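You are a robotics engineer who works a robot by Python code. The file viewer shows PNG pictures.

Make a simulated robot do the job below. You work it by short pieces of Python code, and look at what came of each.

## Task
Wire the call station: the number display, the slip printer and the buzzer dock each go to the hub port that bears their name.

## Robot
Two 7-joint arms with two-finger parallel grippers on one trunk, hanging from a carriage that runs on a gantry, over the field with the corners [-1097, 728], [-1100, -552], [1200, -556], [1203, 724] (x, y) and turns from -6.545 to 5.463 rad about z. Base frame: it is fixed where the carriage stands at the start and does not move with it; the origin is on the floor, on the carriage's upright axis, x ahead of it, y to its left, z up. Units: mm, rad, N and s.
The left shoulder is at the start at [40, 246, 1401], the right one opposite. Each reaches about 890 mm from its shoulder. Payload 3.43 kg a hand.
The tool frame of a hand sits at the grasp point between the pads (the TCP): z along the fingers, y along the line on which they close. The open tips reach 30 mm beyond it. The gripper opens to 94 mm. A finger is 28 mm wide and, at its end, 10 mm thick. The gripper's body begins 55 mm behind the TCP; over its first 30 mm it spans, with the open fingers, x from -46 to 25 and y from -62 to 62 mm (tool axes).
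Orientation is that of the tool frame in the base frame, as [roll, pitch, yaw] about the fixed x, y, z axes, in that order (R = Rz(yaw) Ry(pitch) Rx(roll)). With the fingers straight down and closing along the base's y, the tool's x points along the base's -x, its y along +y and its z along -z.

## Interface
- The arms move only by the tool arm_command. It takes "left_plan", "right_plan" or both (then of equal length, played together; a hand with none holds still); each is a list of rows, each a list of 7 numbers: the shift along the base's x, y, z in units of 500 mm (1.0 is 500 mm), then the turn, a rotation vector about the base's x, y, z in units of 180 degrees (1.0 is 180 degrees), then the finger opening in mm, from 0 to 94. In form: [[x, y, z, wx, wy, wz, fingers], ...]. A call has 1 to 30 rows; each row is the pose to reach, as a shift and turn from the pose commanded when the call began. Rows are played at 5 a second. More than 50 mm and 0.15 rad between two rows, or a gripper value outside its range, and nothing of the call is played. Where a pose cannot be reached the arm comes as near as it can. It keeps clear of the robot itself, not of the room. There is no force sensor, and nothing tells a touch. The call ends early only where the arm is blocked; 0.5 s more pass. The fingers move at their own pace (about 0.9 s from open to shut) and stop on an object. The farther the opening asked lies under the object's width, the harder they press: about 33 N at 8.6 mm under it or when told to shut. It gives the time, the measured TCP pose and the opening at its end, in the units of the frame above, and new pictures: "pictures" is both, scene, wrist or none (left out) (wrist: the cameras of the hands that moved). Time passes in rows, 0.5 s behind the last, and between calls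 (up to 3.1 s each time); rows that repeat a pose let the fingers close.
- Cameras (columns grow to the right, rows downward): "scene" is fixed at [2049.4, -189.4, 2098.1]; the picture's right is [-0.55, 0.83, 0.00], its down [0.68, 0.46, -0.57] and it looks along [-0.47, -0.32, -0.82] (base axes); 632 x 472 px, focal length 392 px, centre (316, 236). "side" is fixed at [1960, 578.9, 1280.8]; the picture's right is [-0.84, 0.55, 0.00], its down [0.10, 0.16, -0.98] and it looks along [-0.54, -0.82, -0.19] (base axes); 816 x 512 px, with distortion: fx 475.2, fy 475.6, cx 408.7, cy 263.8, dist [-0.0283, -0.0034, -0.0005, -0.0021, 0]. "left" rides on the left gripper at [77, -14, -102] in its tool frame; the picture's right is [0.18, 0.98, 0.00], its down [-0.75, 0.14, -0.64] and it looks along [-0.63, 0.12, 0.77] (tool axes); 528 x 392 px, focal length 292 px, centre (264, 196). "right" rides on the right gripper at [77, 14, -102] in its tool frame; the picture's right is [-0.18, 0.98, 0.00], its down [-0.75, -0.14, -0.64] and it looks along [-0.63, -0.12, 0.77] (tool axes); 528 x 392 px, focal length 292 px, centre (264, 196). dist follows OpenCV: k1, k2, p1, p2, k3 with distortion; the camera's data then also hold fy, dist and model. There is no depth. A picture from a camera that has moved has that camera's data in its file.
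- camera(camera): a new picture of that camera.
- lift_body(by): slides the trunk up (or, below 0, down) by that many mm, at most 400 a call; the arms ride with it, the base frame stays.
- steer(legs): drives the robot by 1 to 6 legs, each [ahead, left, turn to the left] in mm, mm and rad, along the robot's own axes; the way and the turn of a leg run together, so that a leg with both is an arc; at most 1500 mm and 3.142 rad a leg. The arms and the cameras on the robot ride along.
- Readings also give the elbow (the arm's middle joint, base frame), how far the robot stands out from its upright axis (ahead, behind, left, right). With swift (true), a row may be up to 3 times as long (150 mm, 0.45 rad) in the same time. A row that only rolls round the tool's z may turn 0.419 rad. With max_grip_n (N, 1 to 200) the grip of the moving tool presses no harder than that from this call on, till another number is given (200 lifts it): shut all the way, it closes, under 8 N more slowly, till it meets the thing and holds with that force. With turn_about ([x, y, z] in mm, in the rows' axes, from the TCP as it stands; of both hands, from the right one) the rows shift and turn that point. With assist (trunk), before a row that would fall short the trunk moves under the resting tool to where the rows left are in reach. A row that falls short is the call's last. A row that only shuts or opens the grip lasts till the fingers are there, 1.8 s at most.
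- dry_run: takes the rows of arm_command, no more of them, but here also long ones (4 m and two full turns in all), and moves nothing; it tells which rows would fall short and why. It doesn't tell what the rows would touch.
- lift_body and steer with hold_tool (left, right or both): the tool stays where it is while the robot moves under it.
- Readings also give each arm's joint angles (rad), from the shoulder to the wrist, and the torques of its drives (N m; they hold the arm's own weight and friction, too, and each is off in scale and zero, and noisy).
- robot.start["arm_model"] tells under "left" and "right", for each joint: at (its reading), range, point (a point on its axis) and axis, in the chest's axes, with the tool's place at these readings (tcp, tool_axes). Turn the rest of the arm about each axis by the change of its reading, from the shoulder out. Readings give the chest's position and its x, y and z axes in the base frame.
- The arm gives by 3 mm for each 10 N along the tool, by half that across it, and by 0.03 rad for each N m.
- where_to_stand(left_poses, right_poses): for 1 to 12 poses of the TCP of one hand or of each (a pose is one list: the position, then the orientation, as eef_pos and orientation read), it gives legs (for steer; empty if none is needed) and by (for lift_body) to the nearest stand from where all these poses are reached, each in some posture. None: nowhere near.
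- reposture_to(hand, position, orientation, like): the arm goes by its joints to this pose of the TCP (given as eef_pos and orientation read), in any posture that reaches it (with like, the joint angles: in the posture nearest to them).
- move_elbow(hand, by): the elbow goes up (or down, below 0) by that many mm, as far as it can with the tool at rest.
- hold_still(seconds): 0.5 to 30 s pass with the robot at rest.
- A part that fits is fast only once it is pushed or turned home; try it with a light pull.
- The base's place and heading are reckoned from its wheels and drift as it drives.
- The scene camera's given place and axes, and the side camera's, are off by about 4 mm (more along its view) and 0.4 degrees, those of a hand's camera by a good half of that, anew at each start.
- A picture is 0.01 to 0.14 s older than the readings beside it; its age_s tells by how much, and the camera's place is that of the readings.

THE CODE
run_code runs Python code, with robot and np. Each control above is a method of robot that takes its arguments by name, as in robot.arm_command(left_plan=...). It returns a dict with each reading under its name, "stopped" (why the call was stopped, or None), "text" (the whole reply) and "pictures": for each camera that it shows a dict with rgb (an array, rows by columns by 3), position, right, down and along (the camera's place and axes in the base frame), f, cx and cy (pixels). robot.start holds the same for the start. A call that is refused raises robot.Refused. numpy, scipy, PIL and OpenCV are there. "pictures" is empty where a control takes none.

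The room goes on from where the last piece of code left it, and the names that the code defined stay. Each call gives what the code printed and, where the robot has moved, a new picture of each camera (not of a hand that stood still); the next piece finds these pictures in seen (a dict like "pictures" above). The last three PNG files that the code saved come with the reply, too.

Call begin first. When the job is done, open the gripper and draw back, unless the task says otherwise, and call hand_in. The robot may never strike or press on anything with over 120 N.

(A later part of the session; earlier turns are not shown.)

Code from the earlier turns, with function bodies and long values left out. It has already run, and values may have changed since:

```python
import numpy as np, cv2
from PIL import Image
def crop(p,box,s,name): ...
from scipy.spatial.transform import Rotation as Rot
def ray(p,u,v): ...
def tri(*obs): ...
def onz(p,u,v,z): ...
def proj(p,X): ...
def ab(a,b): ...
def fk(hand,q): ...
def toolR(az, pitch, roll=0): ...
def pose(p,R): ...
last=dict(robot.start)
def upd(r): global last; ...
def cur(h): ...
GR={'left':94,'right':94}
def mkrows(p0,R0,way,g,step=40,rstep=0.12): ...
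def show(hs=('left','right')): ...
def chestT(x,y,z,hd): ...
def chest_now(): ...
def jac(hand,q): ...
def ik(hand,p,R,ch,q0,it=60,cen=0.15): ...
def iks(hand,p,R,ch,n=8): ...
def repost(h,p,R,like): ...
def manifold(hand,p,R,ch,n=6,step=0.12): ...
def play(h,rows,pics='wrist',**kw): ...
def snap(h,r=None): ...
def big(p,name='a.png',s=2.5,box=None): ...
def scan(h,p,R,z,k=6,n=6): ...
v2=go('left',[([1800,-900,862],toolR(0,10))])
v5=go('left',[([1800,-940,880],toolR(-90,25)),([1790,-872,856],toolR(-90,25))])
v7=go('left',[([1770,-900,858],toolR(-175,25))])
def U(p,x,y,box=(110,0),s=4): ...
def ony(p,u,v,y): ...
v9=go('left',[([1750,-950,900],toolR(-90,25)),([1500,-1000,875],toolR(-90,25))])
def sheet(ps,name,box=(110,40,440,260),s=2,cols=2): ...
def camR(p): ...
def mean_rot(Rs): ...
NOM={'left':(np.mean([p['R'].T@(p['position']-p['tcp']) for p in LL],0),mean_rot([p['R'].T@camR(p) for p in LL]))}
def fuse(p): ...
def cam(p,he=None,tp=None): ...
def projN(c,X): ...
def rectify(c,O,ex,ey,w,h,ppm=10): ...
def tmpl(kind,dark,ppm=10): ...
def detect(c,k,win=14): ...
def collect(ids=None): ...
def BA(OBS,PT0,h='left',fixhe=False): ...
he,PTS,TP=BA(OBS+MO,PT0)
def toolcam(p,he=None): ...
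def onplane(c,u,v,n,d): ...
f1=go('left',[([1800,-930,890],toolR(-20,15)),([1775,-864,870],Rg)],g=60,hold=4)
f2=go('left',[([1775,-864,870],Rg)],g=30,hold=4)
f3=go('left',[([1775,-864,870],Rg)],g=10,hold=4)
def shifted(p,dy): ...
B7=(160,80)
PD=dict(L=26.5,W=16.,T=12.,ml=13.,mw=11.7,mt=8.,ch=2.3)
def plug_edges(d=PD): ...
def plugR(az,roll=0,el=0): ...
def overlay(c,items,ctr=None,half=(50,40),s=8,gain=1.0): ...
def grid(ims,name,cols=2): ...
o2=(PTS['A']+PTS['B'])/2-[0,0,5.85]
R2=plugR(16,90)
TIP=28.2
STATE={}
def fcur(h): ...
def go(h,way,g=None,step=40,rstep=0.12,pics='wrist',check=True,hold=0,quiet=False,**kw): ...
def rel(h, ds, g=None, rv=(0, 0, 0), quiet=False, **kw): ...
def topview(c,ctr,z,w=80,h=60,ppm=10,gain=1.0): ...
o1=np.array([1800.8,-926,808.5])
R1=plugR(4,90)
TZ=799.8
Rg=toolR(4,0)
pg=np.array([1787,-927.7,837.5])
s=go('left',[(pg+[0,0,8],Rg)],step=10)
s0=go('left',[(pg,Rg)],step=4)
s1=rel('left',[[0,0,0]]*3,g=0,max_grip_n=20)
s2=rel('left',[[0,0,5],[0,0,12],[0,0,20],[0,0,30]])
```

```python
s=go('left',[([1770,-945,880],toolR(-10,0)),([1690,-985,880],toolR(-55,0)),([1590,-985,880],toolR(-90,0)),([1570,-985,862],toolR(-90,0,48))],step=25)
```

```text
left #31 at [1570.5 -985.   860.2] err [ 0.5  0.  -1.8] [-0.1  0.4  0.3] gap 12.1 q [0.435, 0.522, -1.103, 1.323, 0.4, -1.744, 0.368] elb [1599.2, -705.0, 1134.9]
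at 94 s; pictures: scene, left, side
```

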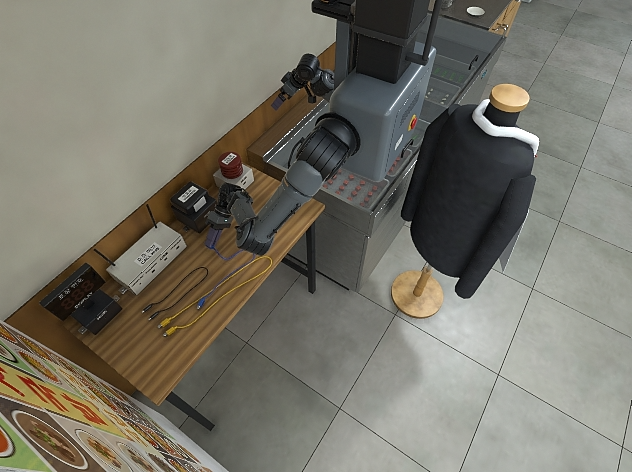

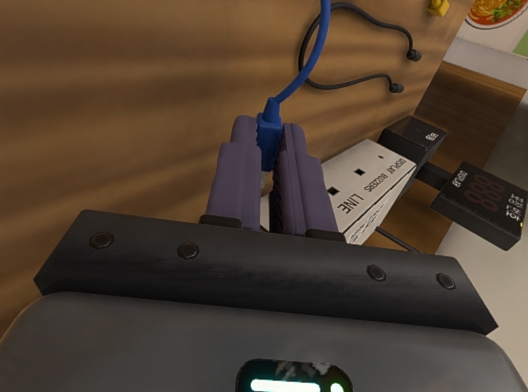

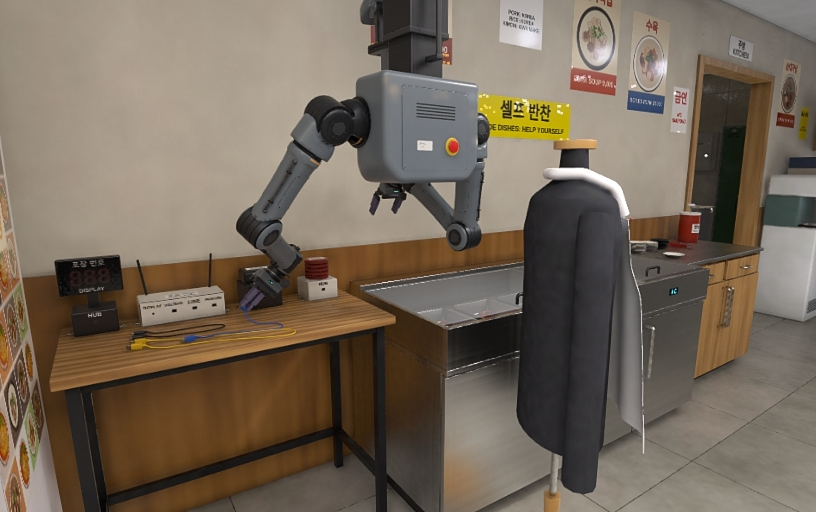

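```python
a=np.radians(48)
low=max((TIP)*np.cos(a)+16.5*np.sin(a),38*np.cos(a)+6.2*np.sin(a));print(low)
Rr=toolR(-90,0,48)
s=go('left',[([1570,-985,TZ+low+7],Rr)],step=10)
s0=go('left',[([1570,-985,TZ+low+0.3],Rr)],step=3)
s1=rel('left',[[0,0,0.7],[0,0,1.3],[0,0,1.3],[0,0,1.3]],g=16)
s2=rel('left',[[-4,0,0],[-8,0,0],[-12,0,0],[-17,0,0.5],[-22,0,2],[-28,0,8],[-32,0,20]])
sheet([s0,s1,s2],'a.png',box=(190,20,370,200),s=3,cols=3)
```

```text
31.131372719696806
left #32 at [1569.6 -984.2  838.6] err [-0.4  0.8  0.7] [-0.3 -0.1 -0.1] gap 12.1 q [0.433, 0.483, -1.121, 1.237, 0.396, -1.688, 0.389] elb [1589.8, -707.4, 1128.2]
left #33 at [1570.2 -984.6  832.4] err [0.2 0.4 1.1] [ 0.5 -0.4  0. ] gap 12.1 q [0.435, 0.463, -1.115, 1.196, 0.387, -1.676, 0.387] elb [1580.0, -712.1, 1126.4]
left #34 at [1570.1 -984.9  834.4] gap 17.6 tq [12.09, 2.4, 4.35, 6.47, 0.45, 0.33, -0.04]
left #35 at [1538.7 -985.4  852.8] gap 16.2 tq [14.58, 2.53, 5.2, 6.66, 0.55, -0.45, 0.03]
at 99 s; pictures: scene, left, side, a.png
```

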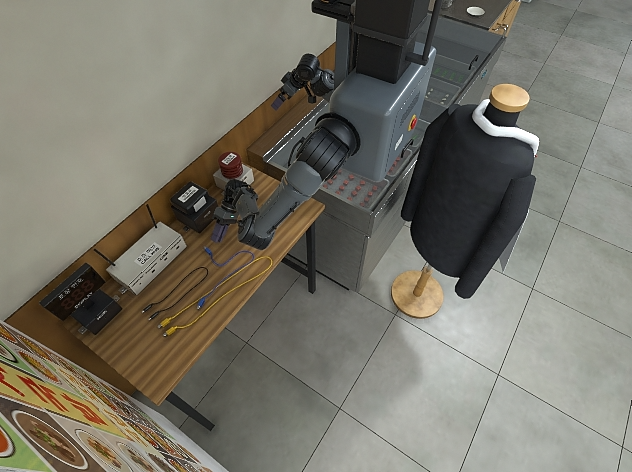

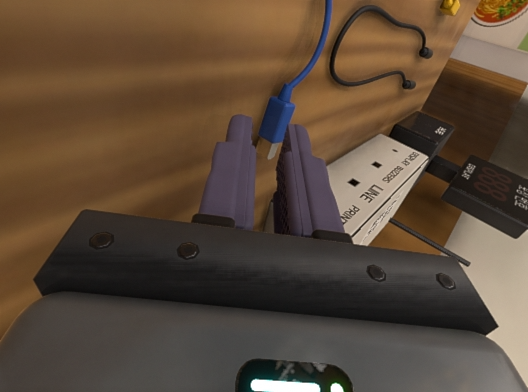

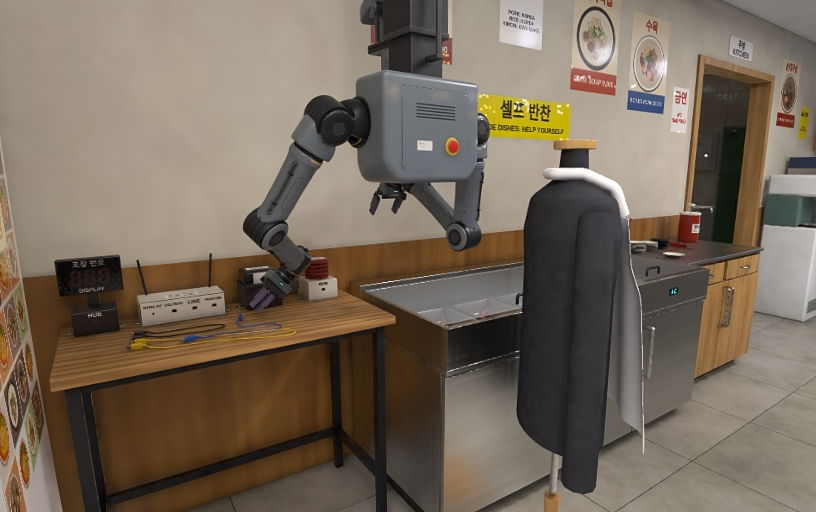

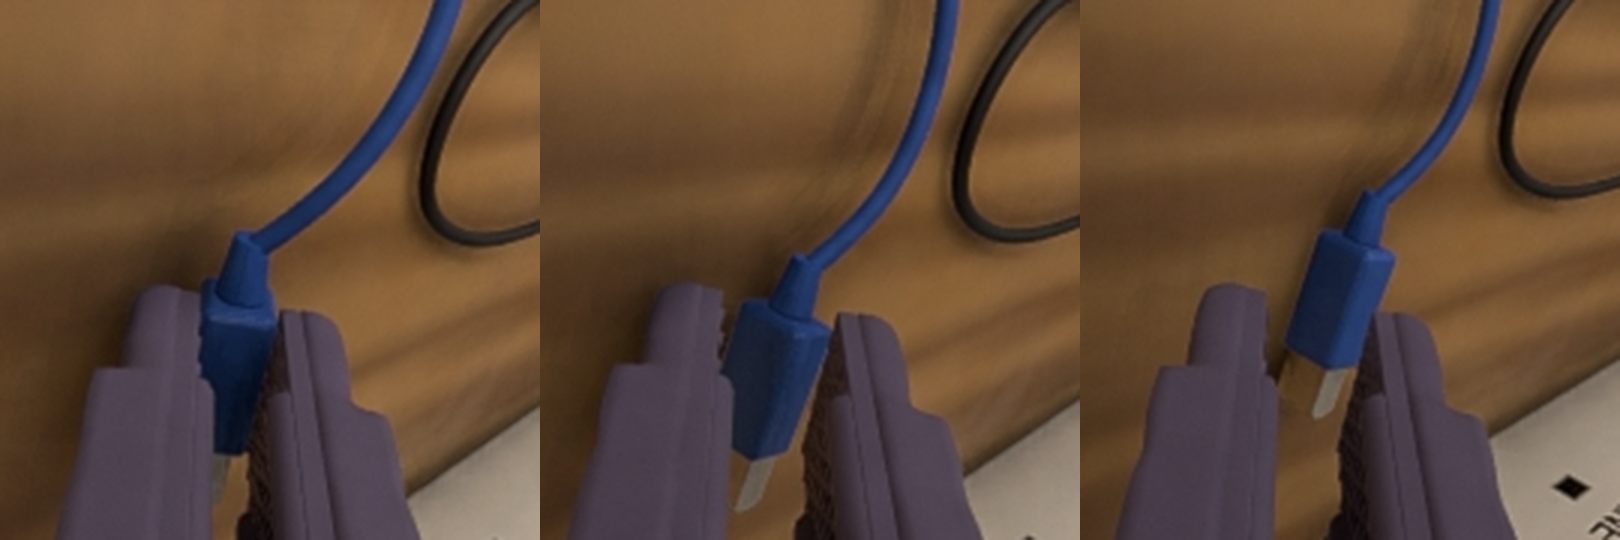

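```python
s=go('left',[([1545,-985,875],toolR(-90,0,40)),([1590,-985,868],toolR(-90,0))],g=50)
sA=s
sB=go('left',[([1600,-975,868],toolR(-140,10))],g=50)
grid([topview(cam(p),(1595,-980),815.3,70,70) for p in(sA,sB)],'a.png')
crop(robot.camera(camera='scene')['pictures']['scene'],(120,200,300,350),7,'b.png')
```

```text
left #36 at [1590.  -984.9  867.3] err [-0.   0.1 -0.7] [0.1 0.4 0.1] gap 50.1 q [0.12, 0.03, 0.239, 1.48, 0.147, -1.609, -0.457] elb [1469.3, -644.0, 1077.1]
left #37 at [1599.4 -974.5  868.4] err [-0.6  0.5  0.4] [-0.6 -0.3  0.1] gap 50.1 q [0.143, -0.115, 0.602, 1.529, -0.374, -1.566, -1.162] elb [1429.6, -649.2, 1076.4]
at 103 s; pictures: scene, left, side, a.png, b.png
```

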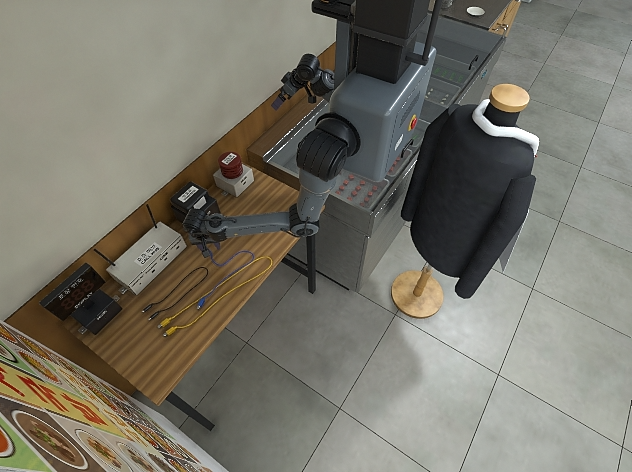

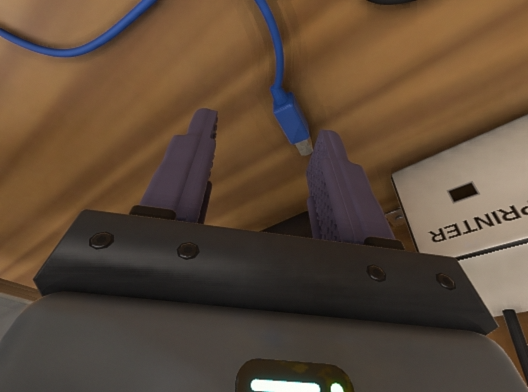

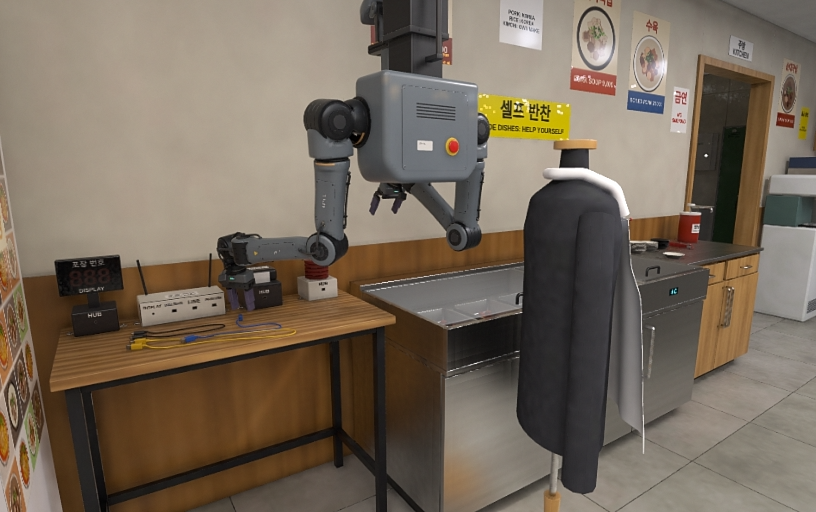

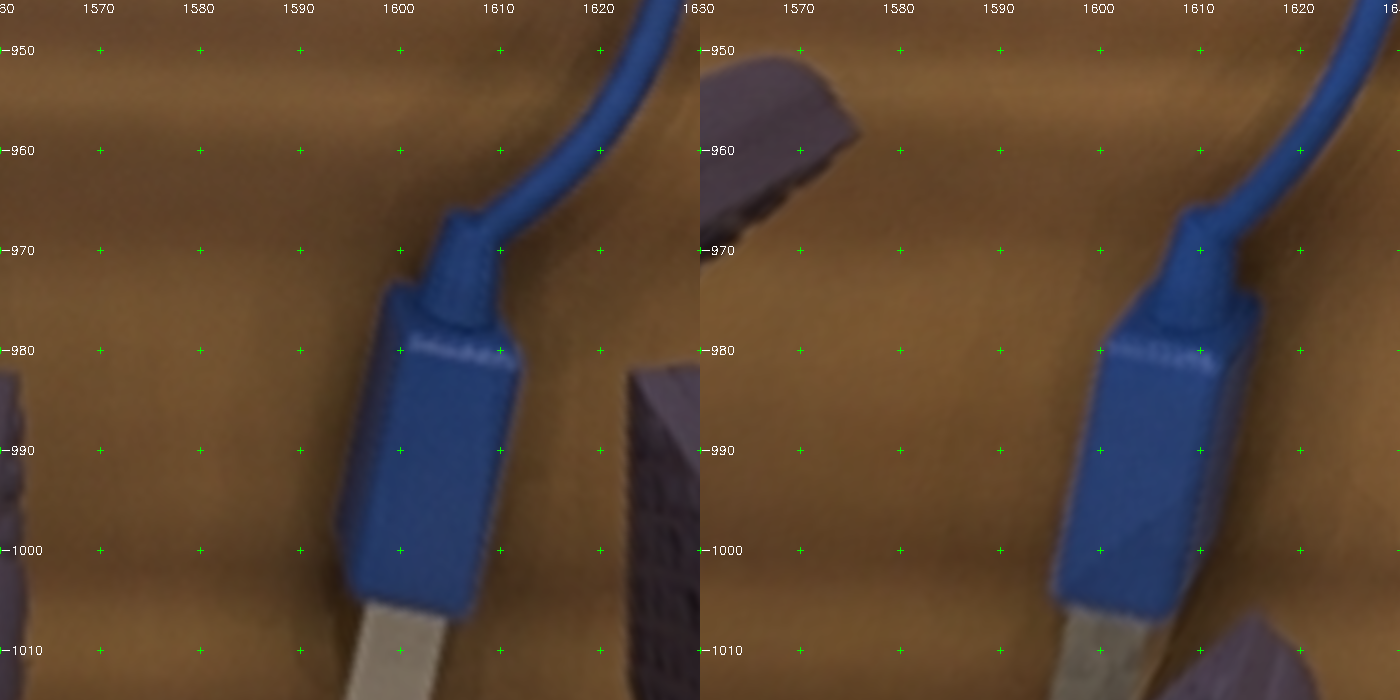

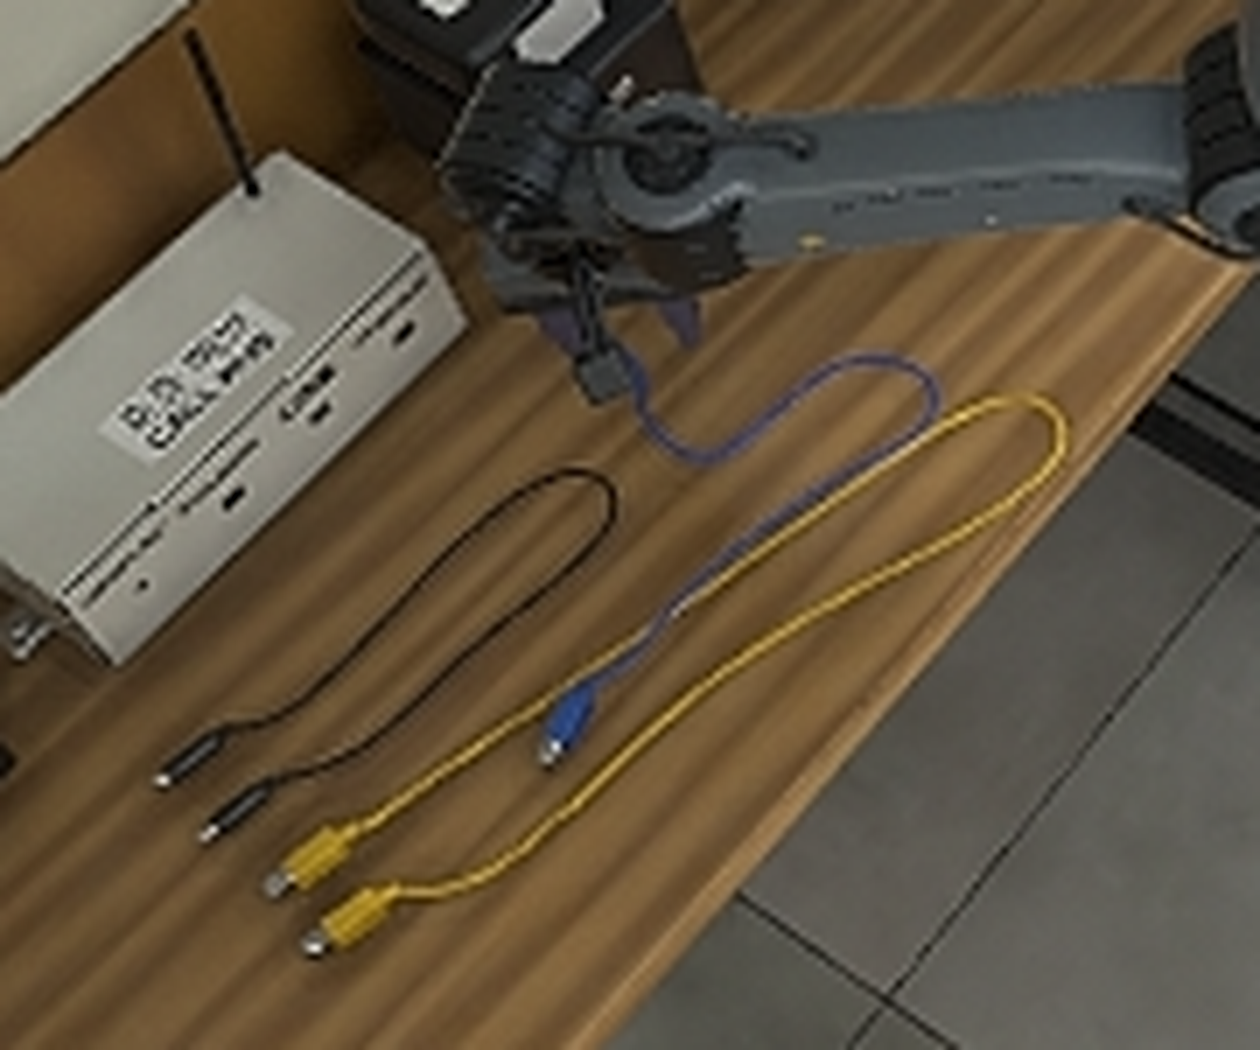

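```python
def arc_setup(pc,az,side=1,gap=50,s=12.5):
    # side=+1: tip towards the plug's right, pushing with the left finger
    lf=side*np.array([-np.sin(np.radians(az)),np.cos(np.radians(az)),0])
    piv=np.array([pc[0],pc[1],TZ])-6.2*lf
    r=np.hypot(12.4,s);a0=np.arctan2(12.4,s)
    f=lambda al:piv+lf*(r*np.sin(a0-np.radians(al))-gap/2)+[0,0,r*np.cos(a0-np.radians(al))+TIP]
    return f,lf
f,lf=arc_setup((1603.7,-992.7),-101)
Rg=toolR(-101,0)
s=go('left',[(f(0)+lf*4+[0,0,20],Rg)])
s=go('left',[(f(0)+lf*4,Rg)],step=7)
s0=go('left',[(f(0)+lf*2,Rg)],step=7)
p0=fcur('left')[0]
s1=rel('left',[f(al)-p0+[0,0,0.3] for al in range(0,46,5)])
p0=fcur('left')[0]
s2=rel('left',[f(al)-p0+[0,0,0.6] for al in range(50,91,5)])
s3=rel('left',[[0,0,z] for z in(1,2,3,5,7,10,14,20)])
sheet([s0,s1,s2,s3],'a.png',box=(230,40,380,190),s=4,cols=2)
```

```text
left #38 at [1589.5 -990.5  860.8] err [ 0.4 -0.6  0.3] [-0.1  0.   0.3] gap 50.1 q [0.131, 0.033, 0.251, 1.45, 0.047, -1.583, -0.56] elb [1465.6, -650.6, 1076.1]
left #39 at [1588.  -989.4  840.6] err [-1.2  0.5  0.1] [-0.1  0.1  0. ] gap 50.1 q [0.136, 0.031, 0.253, 1.388, 0.044, -1.527, -0.56] elb [1468.8, -650.5, 1077.7]
left #40 at [1588.1 -989.5  839.8] err [ 0.9  0.  -0.7] [-0.1  0.1  0. ] gap 50.1 q [0.136, 0.031, 0.253, 1.386, 0.044, -1.524, -0.56] elb [1468.8, -650.5, 1077.7]
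left #41 at [1572.6 -987.5  846.8] gap 50.2 tq [11.76, 3.09, 0.0, 10.33, -0.06, 0.01, -0.03]
left #42 at [1561.2 -984.6  841.6] gap 50.2 tq [11.14, 2.11, -0.28, 10.62, -0.03, -0.03, 0.04]
left #43 at [1561.7 -983.9  861.2] gap 50.1 tq [11.94, 3.17, -0.38, 10.77, -0.07, -0.11, 0.03]
at 112 s; pictures: scene, left, side, a.png
```

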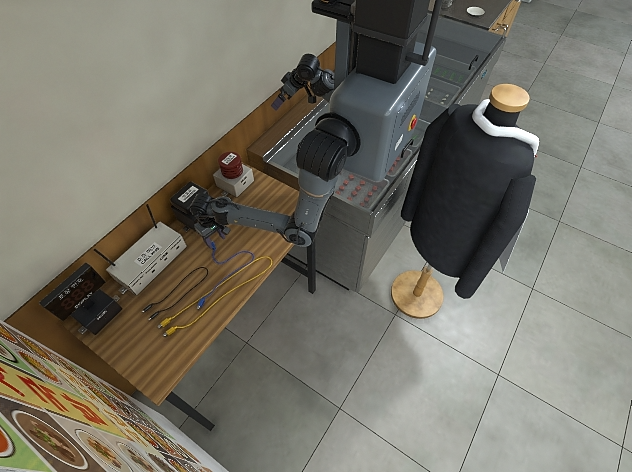

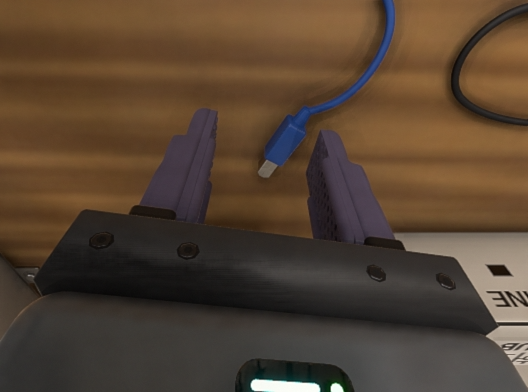

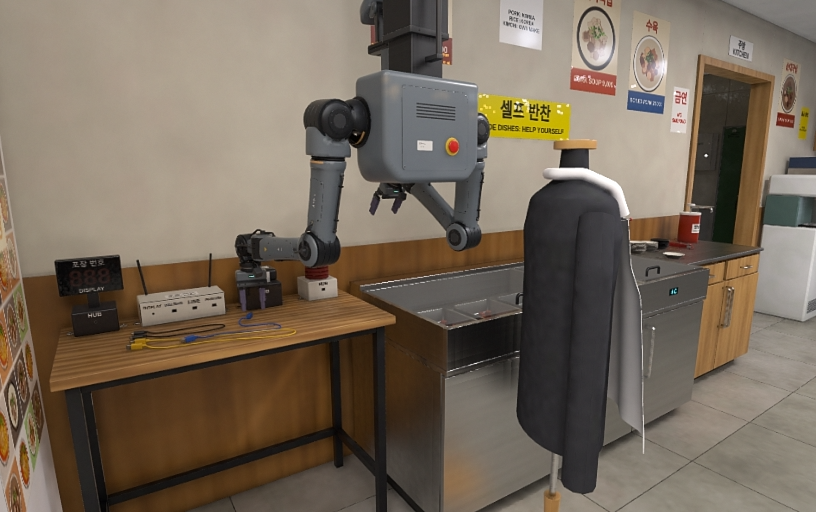

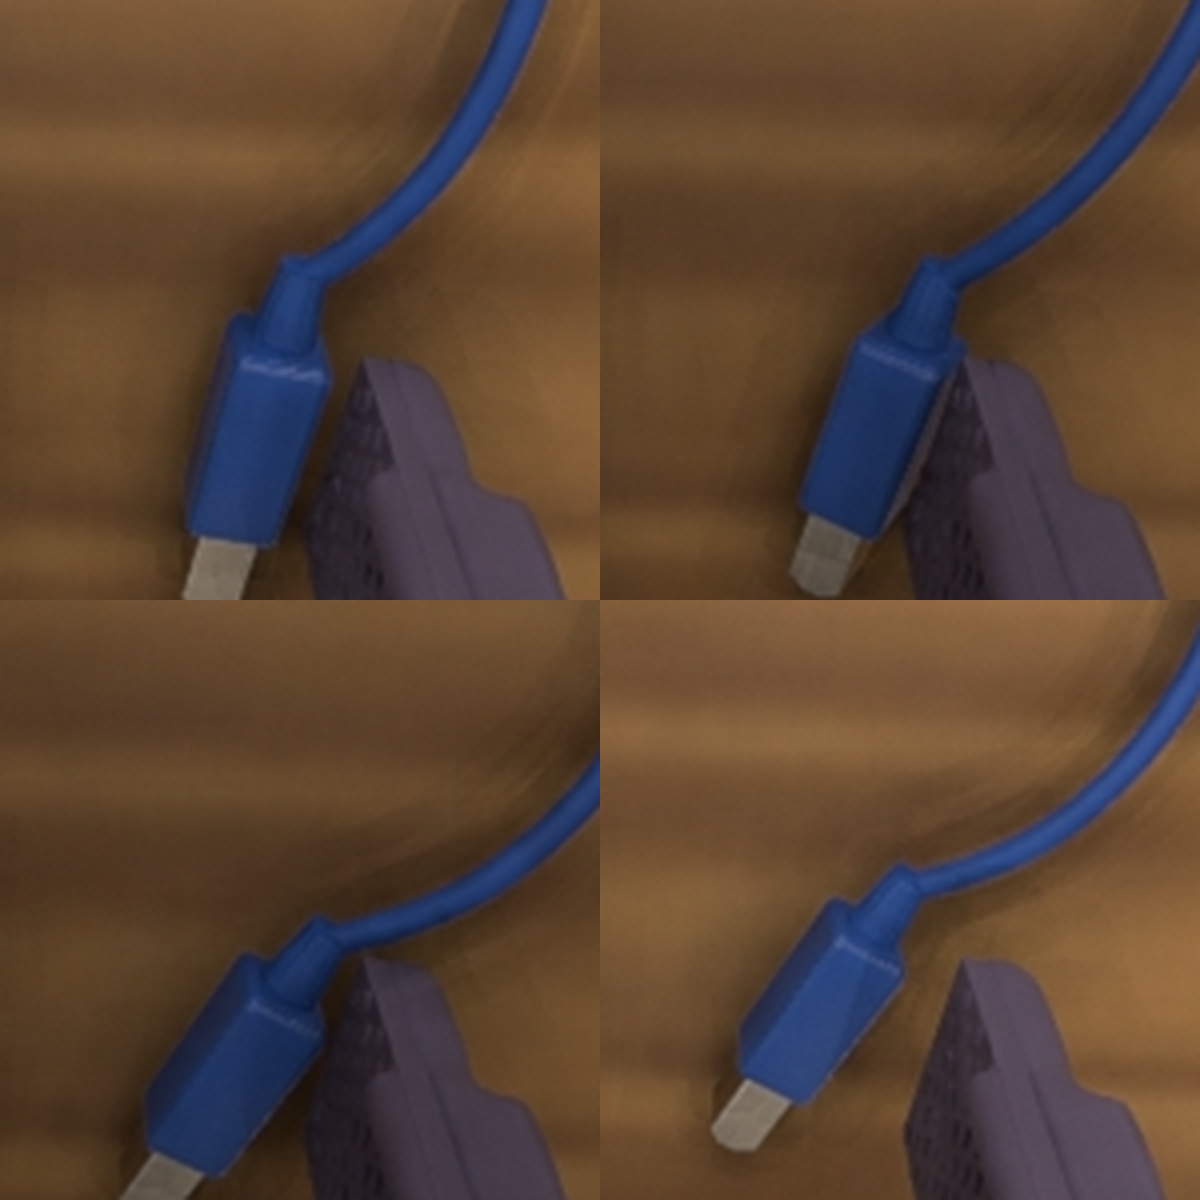

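```python
c,C=chest_now()
for z in(1340,):
  for nm,h,p,R in[('pick','right',[1420,-950,830],toolR(-90,0)),('present','right',[1400,-950,920],toolR(-90,0,45)),('take','left',[1430,-920,915],toolR(-90,20,-45)),('present60','right',[1400,-950,920],toolR(-90,0,60)),('take30','left',[1430,-920,915],toolR(-90,20,-30))]:
    print(z,nm);scan(h,p,R,z)
show()
```

```text
1340 pick
  none
1340 present
   [ 0.24 -0.23 -0.39  1.42 -1.18 -0.95  1.71] 0.17 [1051. -710. 1029.]
   [ 0.34 -0.09 -0.59  1.43 -1.13 -0.79  1.89] 0.31 [1014. -744. 1032.]
   [ 0.51  0.06 -0.87  1.46 -1.02 -0.59  2.11] 0.45 [ 972. -793. 1053.]
   [ 0.76  0.18 -1.23  1.49 -0.83 -0.37  2.36] 0.58 [ 941. -853. 1101.]
   [ 1.08  0.21 -1.68  1.54 -0.55 -0.19  2.67] 0.33 [ 937. -910. 1178.]
   [ 1.34  0.13 -2.05  1.56 -0.27 -0.1   2.93] 0.07 [ 963. -939. 1249.]
1340 take
   [-0.15  0.46  0.13  1.92 -1.39 -0.32  1.65] 0.07 [1601. -550. 1038.]
   [-0.13  0.85 -0.22  1.98 -0.97 -0.13  1.8 ] 0.5 [1697. -559. 1110.]
   [ 0.17  1.16 -0.76  2.01 -0.58 -0.01  1.96] 0.5 [1752. -603. 1191.]
   [ 0.66  1.26 -1.38  2.02 -0.34  0.03  2.06] 0.49 [1765. -640. 1238.]
   [ 1.11  1.25 -1.92  2.03 -0.18  0.04  2.13] 0.49 [1767. -670. 1270.]
   [ 1.57  1.11 -2.53  2.03  0.09  0.05  2.25] 0.03 [1754. -722. 1314.]
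1340 present60
   [ 0.2  -0.15 -0.39  1.4  -1.11 -0.61  1.61] 0.25 [1025. -700. 1019.]
   [ 0.29 -0.01 -0.6   1.43 -1.   -0.46  1.76] 0.39 [ 986. -730. 1022.]
   [ 0.44  0.14 -0.88  1.47 -0.83 -0.29  1.96] 0.55 [ 943. -775. 1042.]
   [ 0.78  0.29 -1.41  1.52 -0.48 -0.09  2.32] 0.69 [ 906. -853. 1106.]
   [ 1.09  0.27 -1.86  1.54 -0.14 -0.01  2.62] 0.38 [ 914. -907. 1177.]
   [ 1.36  0.12 -2.29  1.54  0.22 -0.02  2.94] 0.06 [ 961. -939. 1249.]
1340 take30
   [-0.09 -0.16  0.04  2.04  1.41 -1.96 -1.39] 0.04 [1395. -582. 1004.]
   [-0.09  0.7  -0.14  2.06 -1.21 -0.5   1.81] 0.25 [1662. -568. 1076.]
   [ 0.23  1.1  -0.74  2.1  -0.77 -0.34  1.99] 0.41 [1744. -617. 1179.]
   [ 0.73  1.21 -1.36  2.11 -0.55 -0.29  2.09] 0.4 [1761. -656. 1235.]
   [ 1.25  1.19 -1.99  2.12 -0.36 -0.26  2.18] 0.39 [1761. -694. 1280.]
   [ 1.67 -0.31  2.51  2.05  1.31 -0.55  2.92] 0.06 [1386. -911. 1349.]
left [1561.3, -984.3, 860.4] [-3.141, 0.002, 1.378] gap 50.1 q [0.091, 0.017, 0.192, 1.501, 0.065, -1.592, -0.52] elb [1464.6, -638.0, 1075.3]
right [1025.7, -1022.9, 1149.5] [3.139, 0.614, 1.644] gap 94.0 q [0.012, 0.063, -0.129, 2.358, -0.094, -1.756, 0.234] elb [942.5, -648.8, 1070.8]
t 111.8 base [1197.0, -552.2, -1.502] chest [1198.7, -553.8, 1409.8] out [504.0, 94.0, 385.0, 319.0] [-562.0, 219.0]
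at 112 s; pictures: none, as the robot has not moved
```

```python
for z in(1340,):
  for nm,h,p,R in[('pick -90 1380','right',[1380,-930,830],toolR(-90,0)),('pick -60','right',[1400,-940,830],toolR(-60,0)),('pick -90 1420','right',[1420,-950,830],toolR(-90,0)),('pick -90 1340','right',[1340,-950,830],toolR(-90,0))]:
    print(z,nm);scan(h,p,R,z,n=14)
```

```text
1340 pick -90 1380
   [ 0.29 -0.32 -0.81  1.16  0.01 -1.59  0.92] 0.08 [1091. -712. 1045.]
   [ 0.29 -0.34 -0.86  1.14  0.37 -1.58  0.61] 0.06 [1100. -709. 1047.]
   [ 0.39 -0.33 -0.7   1.05 -0.78 -1.55  1.62] 0.08 [1093. -743. 1058.]
   [ 0.6  -0.33 -0.84  0.85 -1.24 -1.32  2.16] 0.07 [1101. -795. 1093.]
   [ 0.89 -0.31 -1.37  0.79 -1.34 -0.74  2.59] 0.09 [1107. -848. 1148.]
   [ 1.17 -0.37 -1.94  0.9  -1.17 -0.16  2.94] 0.03 [1125. -877. 1211.]
1340 pick -60
   [ 0.35 -0.38 -0.79  1.04 -0.   -1.55  0.41] 0.02 [1110. -726. 1059.]
   [ 0.37 -0.37 -0.76  1.03 -0.27 -1.54  0.65] 0.03 [1107. -734. 1061.]
   [ 0.41 -0.37 -0.73  0.98 -0.53 -1.52  0.88] 0.03 [1107. -746. 1067.]
   [ 0.45 -0.37 -0.73  0.94 -0.7  -1.5   1.04] 0.03 [1109. -757. 1073.]
   [ 0.53 -0.38 -0.75  0.85 -0.92 -1.42  1.28] 0.03 [1112. -777. 1087.]
   [ 0.64 -0.38 -0.84  0.75 -1.1  -1.29  1.51] 0.02 [1117. -799. 1106.]
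1340 pick -90 1420
  none
1340 pick -90 1340
   [ 0.27 -0.25 -0.74  1.25 -0.   -1.62  0.85] 0.15 [1068. -710. 1034.]
   [ 0.27 -0.28 -0.82  1.22  0.45 -1.61  0.47] 0.13 [1078. -709. 1038.]
   [ 0.34 -0.27 -0.61  1.15 -0.81 -1.59  1.54] 0.13 [1073. -736. 1046.]
   [ 0.53 -0.26 -0.7   0.96 -1.31 -1.41  2.1 ] 0.14 [1077. -787. 1075.]
   [ 0.87 -0.19 -1.3   0.91 -1.39 -0.78  2.57] 0.08 [1068. -858. 1135.]
   [ 1.21 -0.24 -1.95  1.03 -1.15 -0.15  2.95] 0.05 [1087. -900. 1217.]
at 112 s; pictures: none, as the robot has not moved
```

```python
for z in(1410,):
  for nm,h,p,R in[('pick','right',[1320,-950,830],toolR(-90,0)),('present','right',[1320,-950,940],toolR(-90,0,55)),('take','left',[1350,-920,935],toolR(-90,20,-35))]:
    print(z,nm);scan(h,p,R,z,n=10)
sA=go('left',[([1575,-985,868],toolR(-115,0))],g=36)
grid([topview(cam(p),(1575,-990),815.3,70,70) for p in(sA,s3)],'a.png')
```

```text
1410 pick
   [ 0.25 -0.23 -0.72  1.08  0.02 -1.43  0.8 ] 0.17 [1062. -709. 1102.]
   [ 0.3  -0.2  -0.72  1.07 -0.32 -1.42  1.13] 0.2 [1053. -724. 1104.]
   [ 0.38 -0.19 -0.74  1.   -0.65 -1.36  1.46] 0.22 [1049. -748. 1113.]
   [ 0.6  -0.17 -0.99  0.84 -1.05 -1.1   2.01] 0.24 [1052. -805. 1147.]
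   [ 0.91 -0.19 -1.63  0.8  -1.14 -0.5   2.54] 0.21 [1070. -860. 1208.]
   [ 1.16 -0.3  -2.22  0.9  -0.93 -0.01  2.97] 0.03 [1101. -884. 1267.]
1410 present
   [ 0.14 -0.03 -0.3   1.43 -1.2  -0.6   1.58] 0.27 [ 982. -687. 1079.]
   [ 0.22  0.11 -0.52  1.46 -1.08 -0.45  1.71] 0.39 [ 941. -712. 1085.]
   [ 0.36  0.28 -0.81  1.5  -0.9  -0.27  1.89] 0.57 [ 895. -752. 1106.]
   [ 0.74  0.45 -1.43  1.56 -0.49 -0.05  2.26] 0.75 [ 853. -837. 1178.]
   [ 1.1   0.41 -1.98  1.58 -0.1   0.03  2.58] 0.42 [ 869. -901. 1253.]
   [ 1.39  0.19 -2.49  1.57  0.33 -0.01  2.93] 0.07 [ 936. -940. 1326.]
1410 take
   [-0.16  0.02  0.18  1.88 -1.44 -0.87  1.37] 0.03 [1457. -550. 1071.]
   [-0.14  0.43 -0.19  1.93 -1.1  -0.63  1.57] 0.37 [1582. -555. 1098.]
   [ 0.17  0.85 -0.78  1.97 -0.69 -0.43  1.84] 0.54 [1691. -620. 1177.]
   [ 0.55  0.98 -1.3   1.99 -0.45 -0.36  2.  ] 0.52 [1720. -675. 1232.]
   [ 1.03  0.97 -1.91  2.   -0.2  -0.33  2.16] 0.52 [1722. -736. 1290.]
   [ 1.45  0.77 -2.5   2.    0.11 -0.32  2.37] 0.07 [1687. -811. 1354.]
left #44 at [1574.1 -986.4  867.5] err [-0.9 -1.4 -0.5] [ 0.2 -0.3 -0.2] gap 38.1 q [0.108, 0.03, 0.234, 1.494, -0.063, -1.609, -0.684] elb [1467.5, -638.0, 1074.3]
at 113 s; pictures: scene, left, side, a.png
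```

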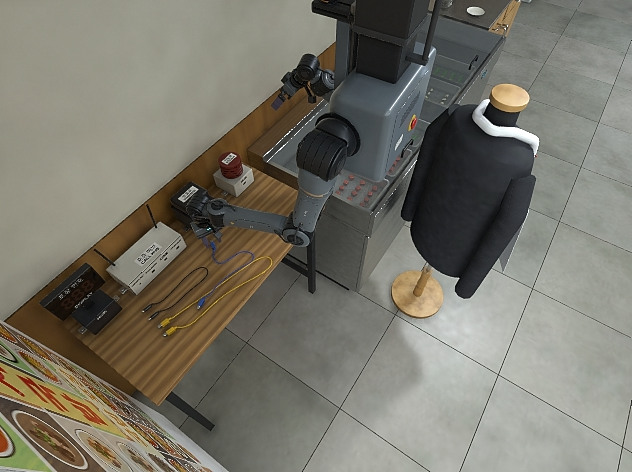

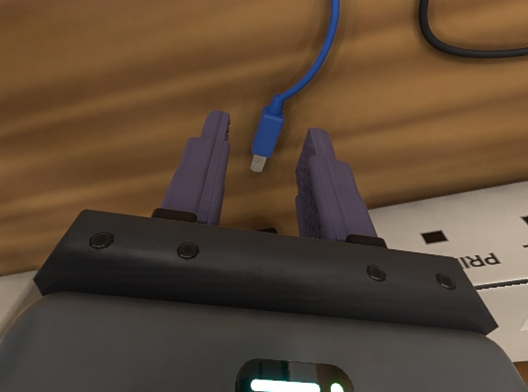

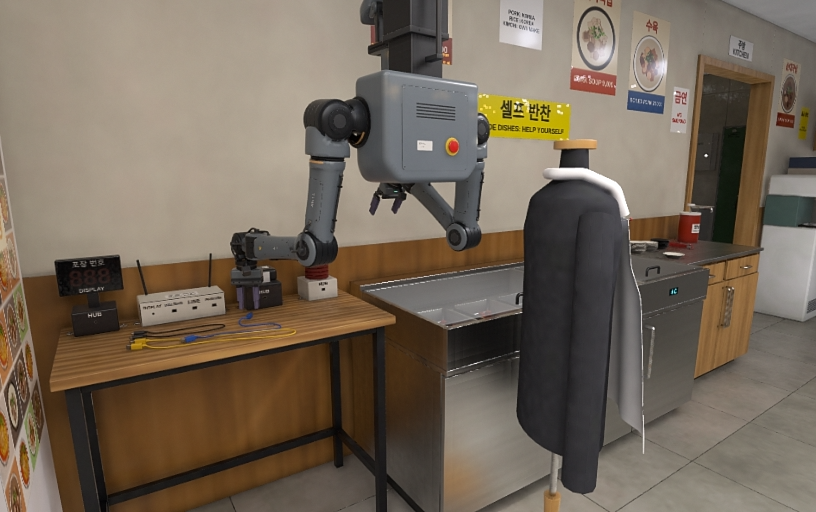

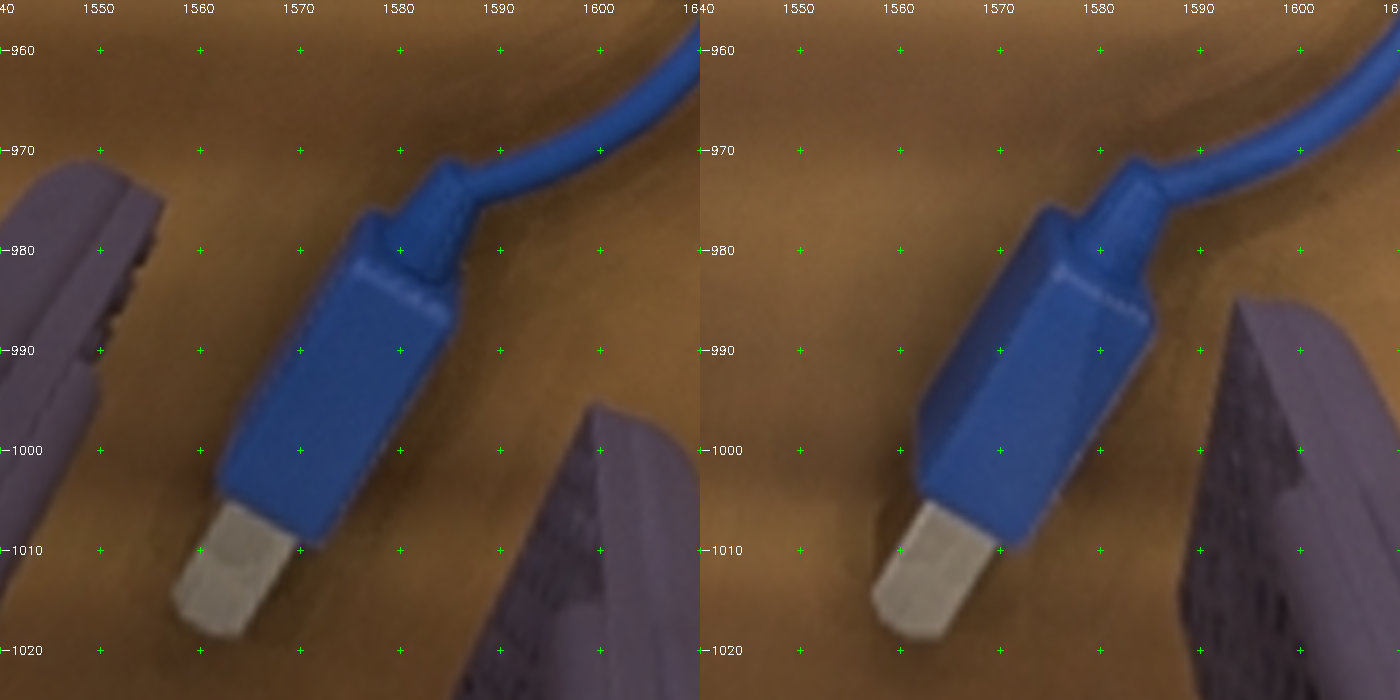

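```python
def pick_top(pc,az,ov=9,force=20,g=32):
    Rg=toolR(az,0);pg=np.array([pc[0],pc[1],TZ+15.7-ov+TIP])
    go('left',[(pg+[0,0,10],Rg)],step=15,g=g,quiet=True)
    s0=go('left',[(pg,Rg)],step=4)
    s1=rel('left',[[0,0,0]]*3,g=0,max_grip_n=force)
    s2=rel('left',[[0,0,5],[0,0,12],[0,0,20],[0,0,30]])
    return s0,s1,s2
def put_down(pc,az,ov=9,g=30):
    Rg=toolR(az,0);pg=np.array([pc[0],pc[1],TZ+15.7-ov+TIP])
    go('left',[(pg+[0,0,8],Rg)],step=12,quiet=True)
    s0=go('left',[(pg+[0,0,0.3],Rg)],step=4)
    s1=rel('left',[[0,0,0]]*3,g=g)
    s2=rel('left',[[0,0,5],[0,0,12],[0,0,22],[0,0,35]])
    return s0,s1,s2
a=pick_top((1573.5,-995.5),-120.4)
assert 10<last['left_finger_gap']<14
s=go('left',[([1450,-965,875],toolR(-118,0)),([1335,-935,865],toolR(-115,0))],step=20)
b=put_down((1335,-935),-115)
sheet(list(a)+list(b),'a.png',box=(190,30,370,200),s=2.5,cols=3)
```

```text
left #46 at [1573.2 -996.3  834.5] err [-0.3 -0.8 -0.2] [ 0.2 -0.  -0.1] gap 32.5 q [0.145, 0.042, 0.229, 1.358, -0.103, -1.511, -0.735] elb [1472.6, -650.0, 1079.8]
left #47 at [1572.6 -995.9  834.4] gap 12.4 tq [12.09, 3.49, -0.29, 10.54, -0.1, -0.09, -0.02]
left #48 at [1572.5 -995.3  864.2] gap 12.4 tq [12.53, 3.25, -0.16, 10.73, -0.13, -0.09, -0.05]
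left #49 at [1336.3 -936.   864.9] err [ 1.3 -1.  -0.1] [-0.   0.3  0. ] gap 12.4 q [-0.045, 0.017, -0.384, 1.667, 0.093, -1.616, -0.216] elb [1442.1, -587.9, 1069.8]
left #51 at [1335.7 -936.1  835. ] err [ 0.7 -1.1  0. ] [-0.5  0.1 -0. ] gap 12.4 q [-0.044, 0.016, -0.387, 1.583, 0.093, -1.529, -0.213] elb [1439.5, -587.9, 1071.9]
left #52 at [1335.7 -935.9  835. ] gap 30.1 tq [8.48, -2.93, -0.32, 10.56, -0.13, -0.06, -0.02]
left #53 at [1335.1 -934.3  870.2] gap 30.1 tq [8.89, -3.36, -0.21, 10.53, -0.02, -0.22, 0.0]
at 125 s; pictures: scene, left, side, a.png
```

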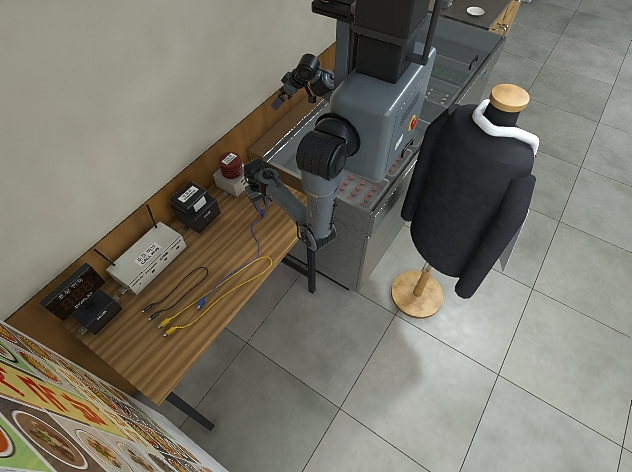

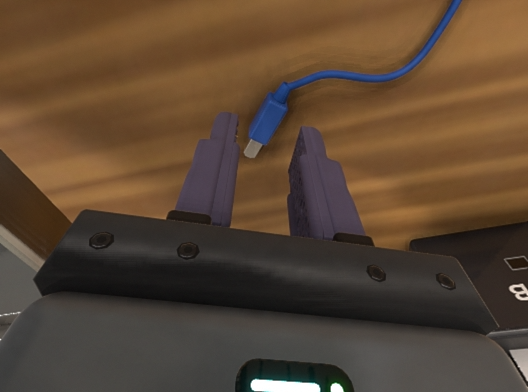

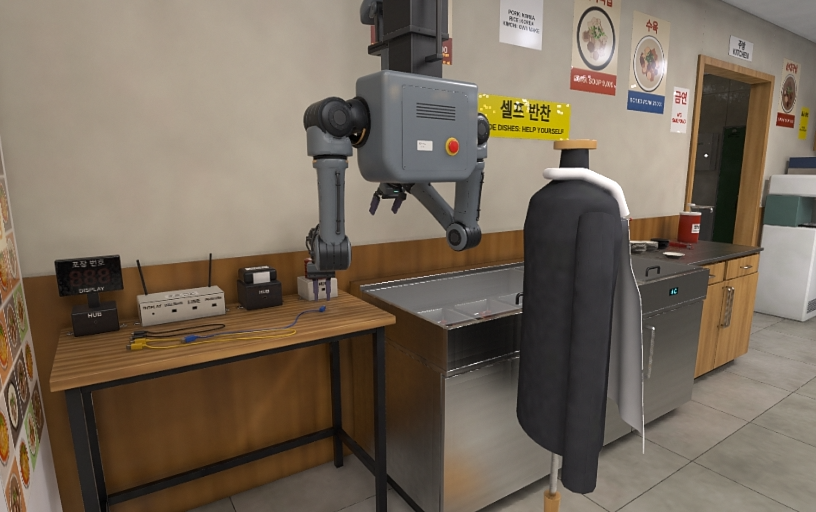

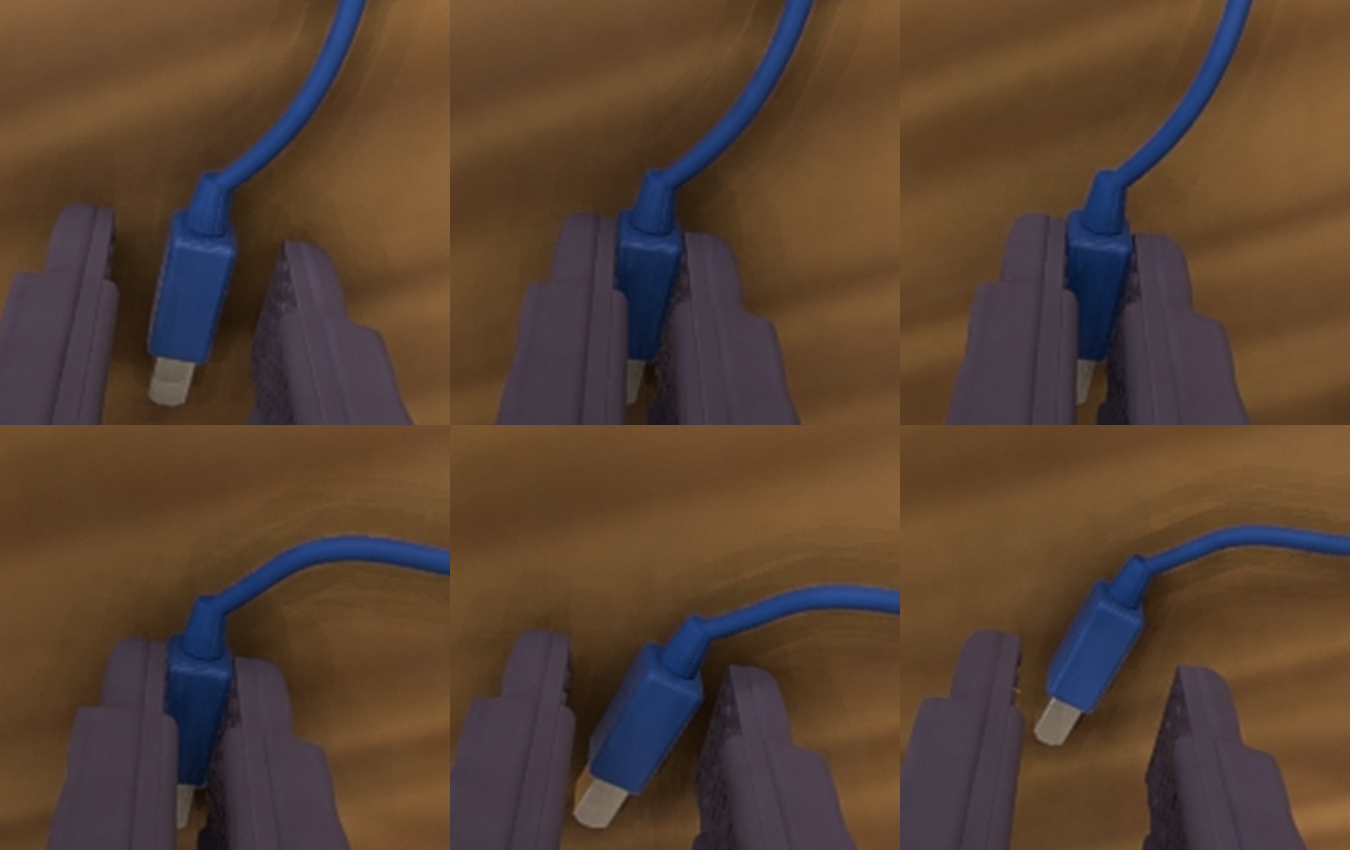

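```python
sL=b[2]
go('left',[([1400,-930,920],toolR(-100,10)),([1640,-900,940],toolR(-80,20))],g=40)
RV=[]
RV.append(go('right',[([1150,-980,1050],toolR(-88,30)),([1260,-1000,900],toolR(-90,22)),([1270,-1030,872],toolR(-90,20))]))
RV.append(go('right',[([1285,-1012,872],toolR(-122,22))]))
RV.append(go('right',[([1280,-1010,862],toolR(-90,40))]))
RV.append(go('right',[([1280,-1025,882],toolR(-90,3))]))
RV.append(go('right',[([1250,-1012,872],toolR(-58,22))]))
RV.append(go('right',[([1265,-1015,878],toolR(-90,20,30))]))
RV.append(go('right',[([1400,-990,885],toolR(-50,25,20))]))
sheet(RV,'a.png',box=(0,40,528,280),s=1.4)
```

```text
left #54 at [1640.6 -899.   939.9] err [ 0.6  1.  -0.1] [0.1 0.2 0. ] gap 39.9 q [0.082, -0.244, 0.974, 1.92, -1.215, -1.499, 0.323] elb [1392.9, -624.0, 1071.8]
right #55 at [ 1268.4 -1032.5   870.5] err [-1.6 -2.5 -1.5] [ 0.2 -0.  -0.1] gap 94.0 q [0.382, 0.028, -0.915, 1.3, -0.129, -1.318, 1.108] elb [983.7, -752.1, 1102.3]
right #56 at [ 1287.3 -1012.3   871.7] err [ 2.3 -0.3 -0.3] [-0.1  0.2  0.1] gap 94.0 q [0.454, -0.082, -1.108, 1.162, 0.241, -1.497, 1.454] elb [1023.4, -764.5, 1113.9]
right #57 at [ 1280.8 -1010.    862.7] err [0.8 0.  0.7] [-0.2 -0.1  0. ] gap 94.0 q [0.623, 0.15, -1.597, 1.346, 0.244, -1.234, 1.424] elb [949.9, -810.5, 1133.8]
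right #58 at [ 1280.5 -1023.6   882.2] err [0.5 1.4 0.2] [ 0.4  0.1 -0.2] gap 94.0 q [0.372, -0.182, -0.555, 1.145, -0.386, -1.515, 1.038] elb [1042.8, -748.5, 1111.6]
right #59 at [ 1247.8 -1013.2   873.8] err [-2.2 -1.2  1.8] [-0.2 -0.3  0.4] gap 94.0 q [0.318, 0.168, -0.82, 1.459, -0.524, -1.127, 0.871] elb [932.0, -740.2, 1096.0]
right #60 at [ 1264.1 -1015.1   876. ] err [-0.9 -0.1 -2. ] [ 0.7 -0.   0. ] gap 94.0 q [0.093, 0.028, -0.478, 1.478, -0.478, -0.906, 1.136] elb [970.1, -669.0, 1073.5]
right #61 at [1400.8 -989.1  884.9] err [ 0.8  0.9 -0.1] [-0.5 -0.1  0.2] gap 94.0 q [0.391, -0.136, -0.731, 1.119, -0.656, -0.866, 0.857] elb [1031.8, -751.8, 1113.0]
at 141 s; pictures: scene, right, left, side, a.png
```

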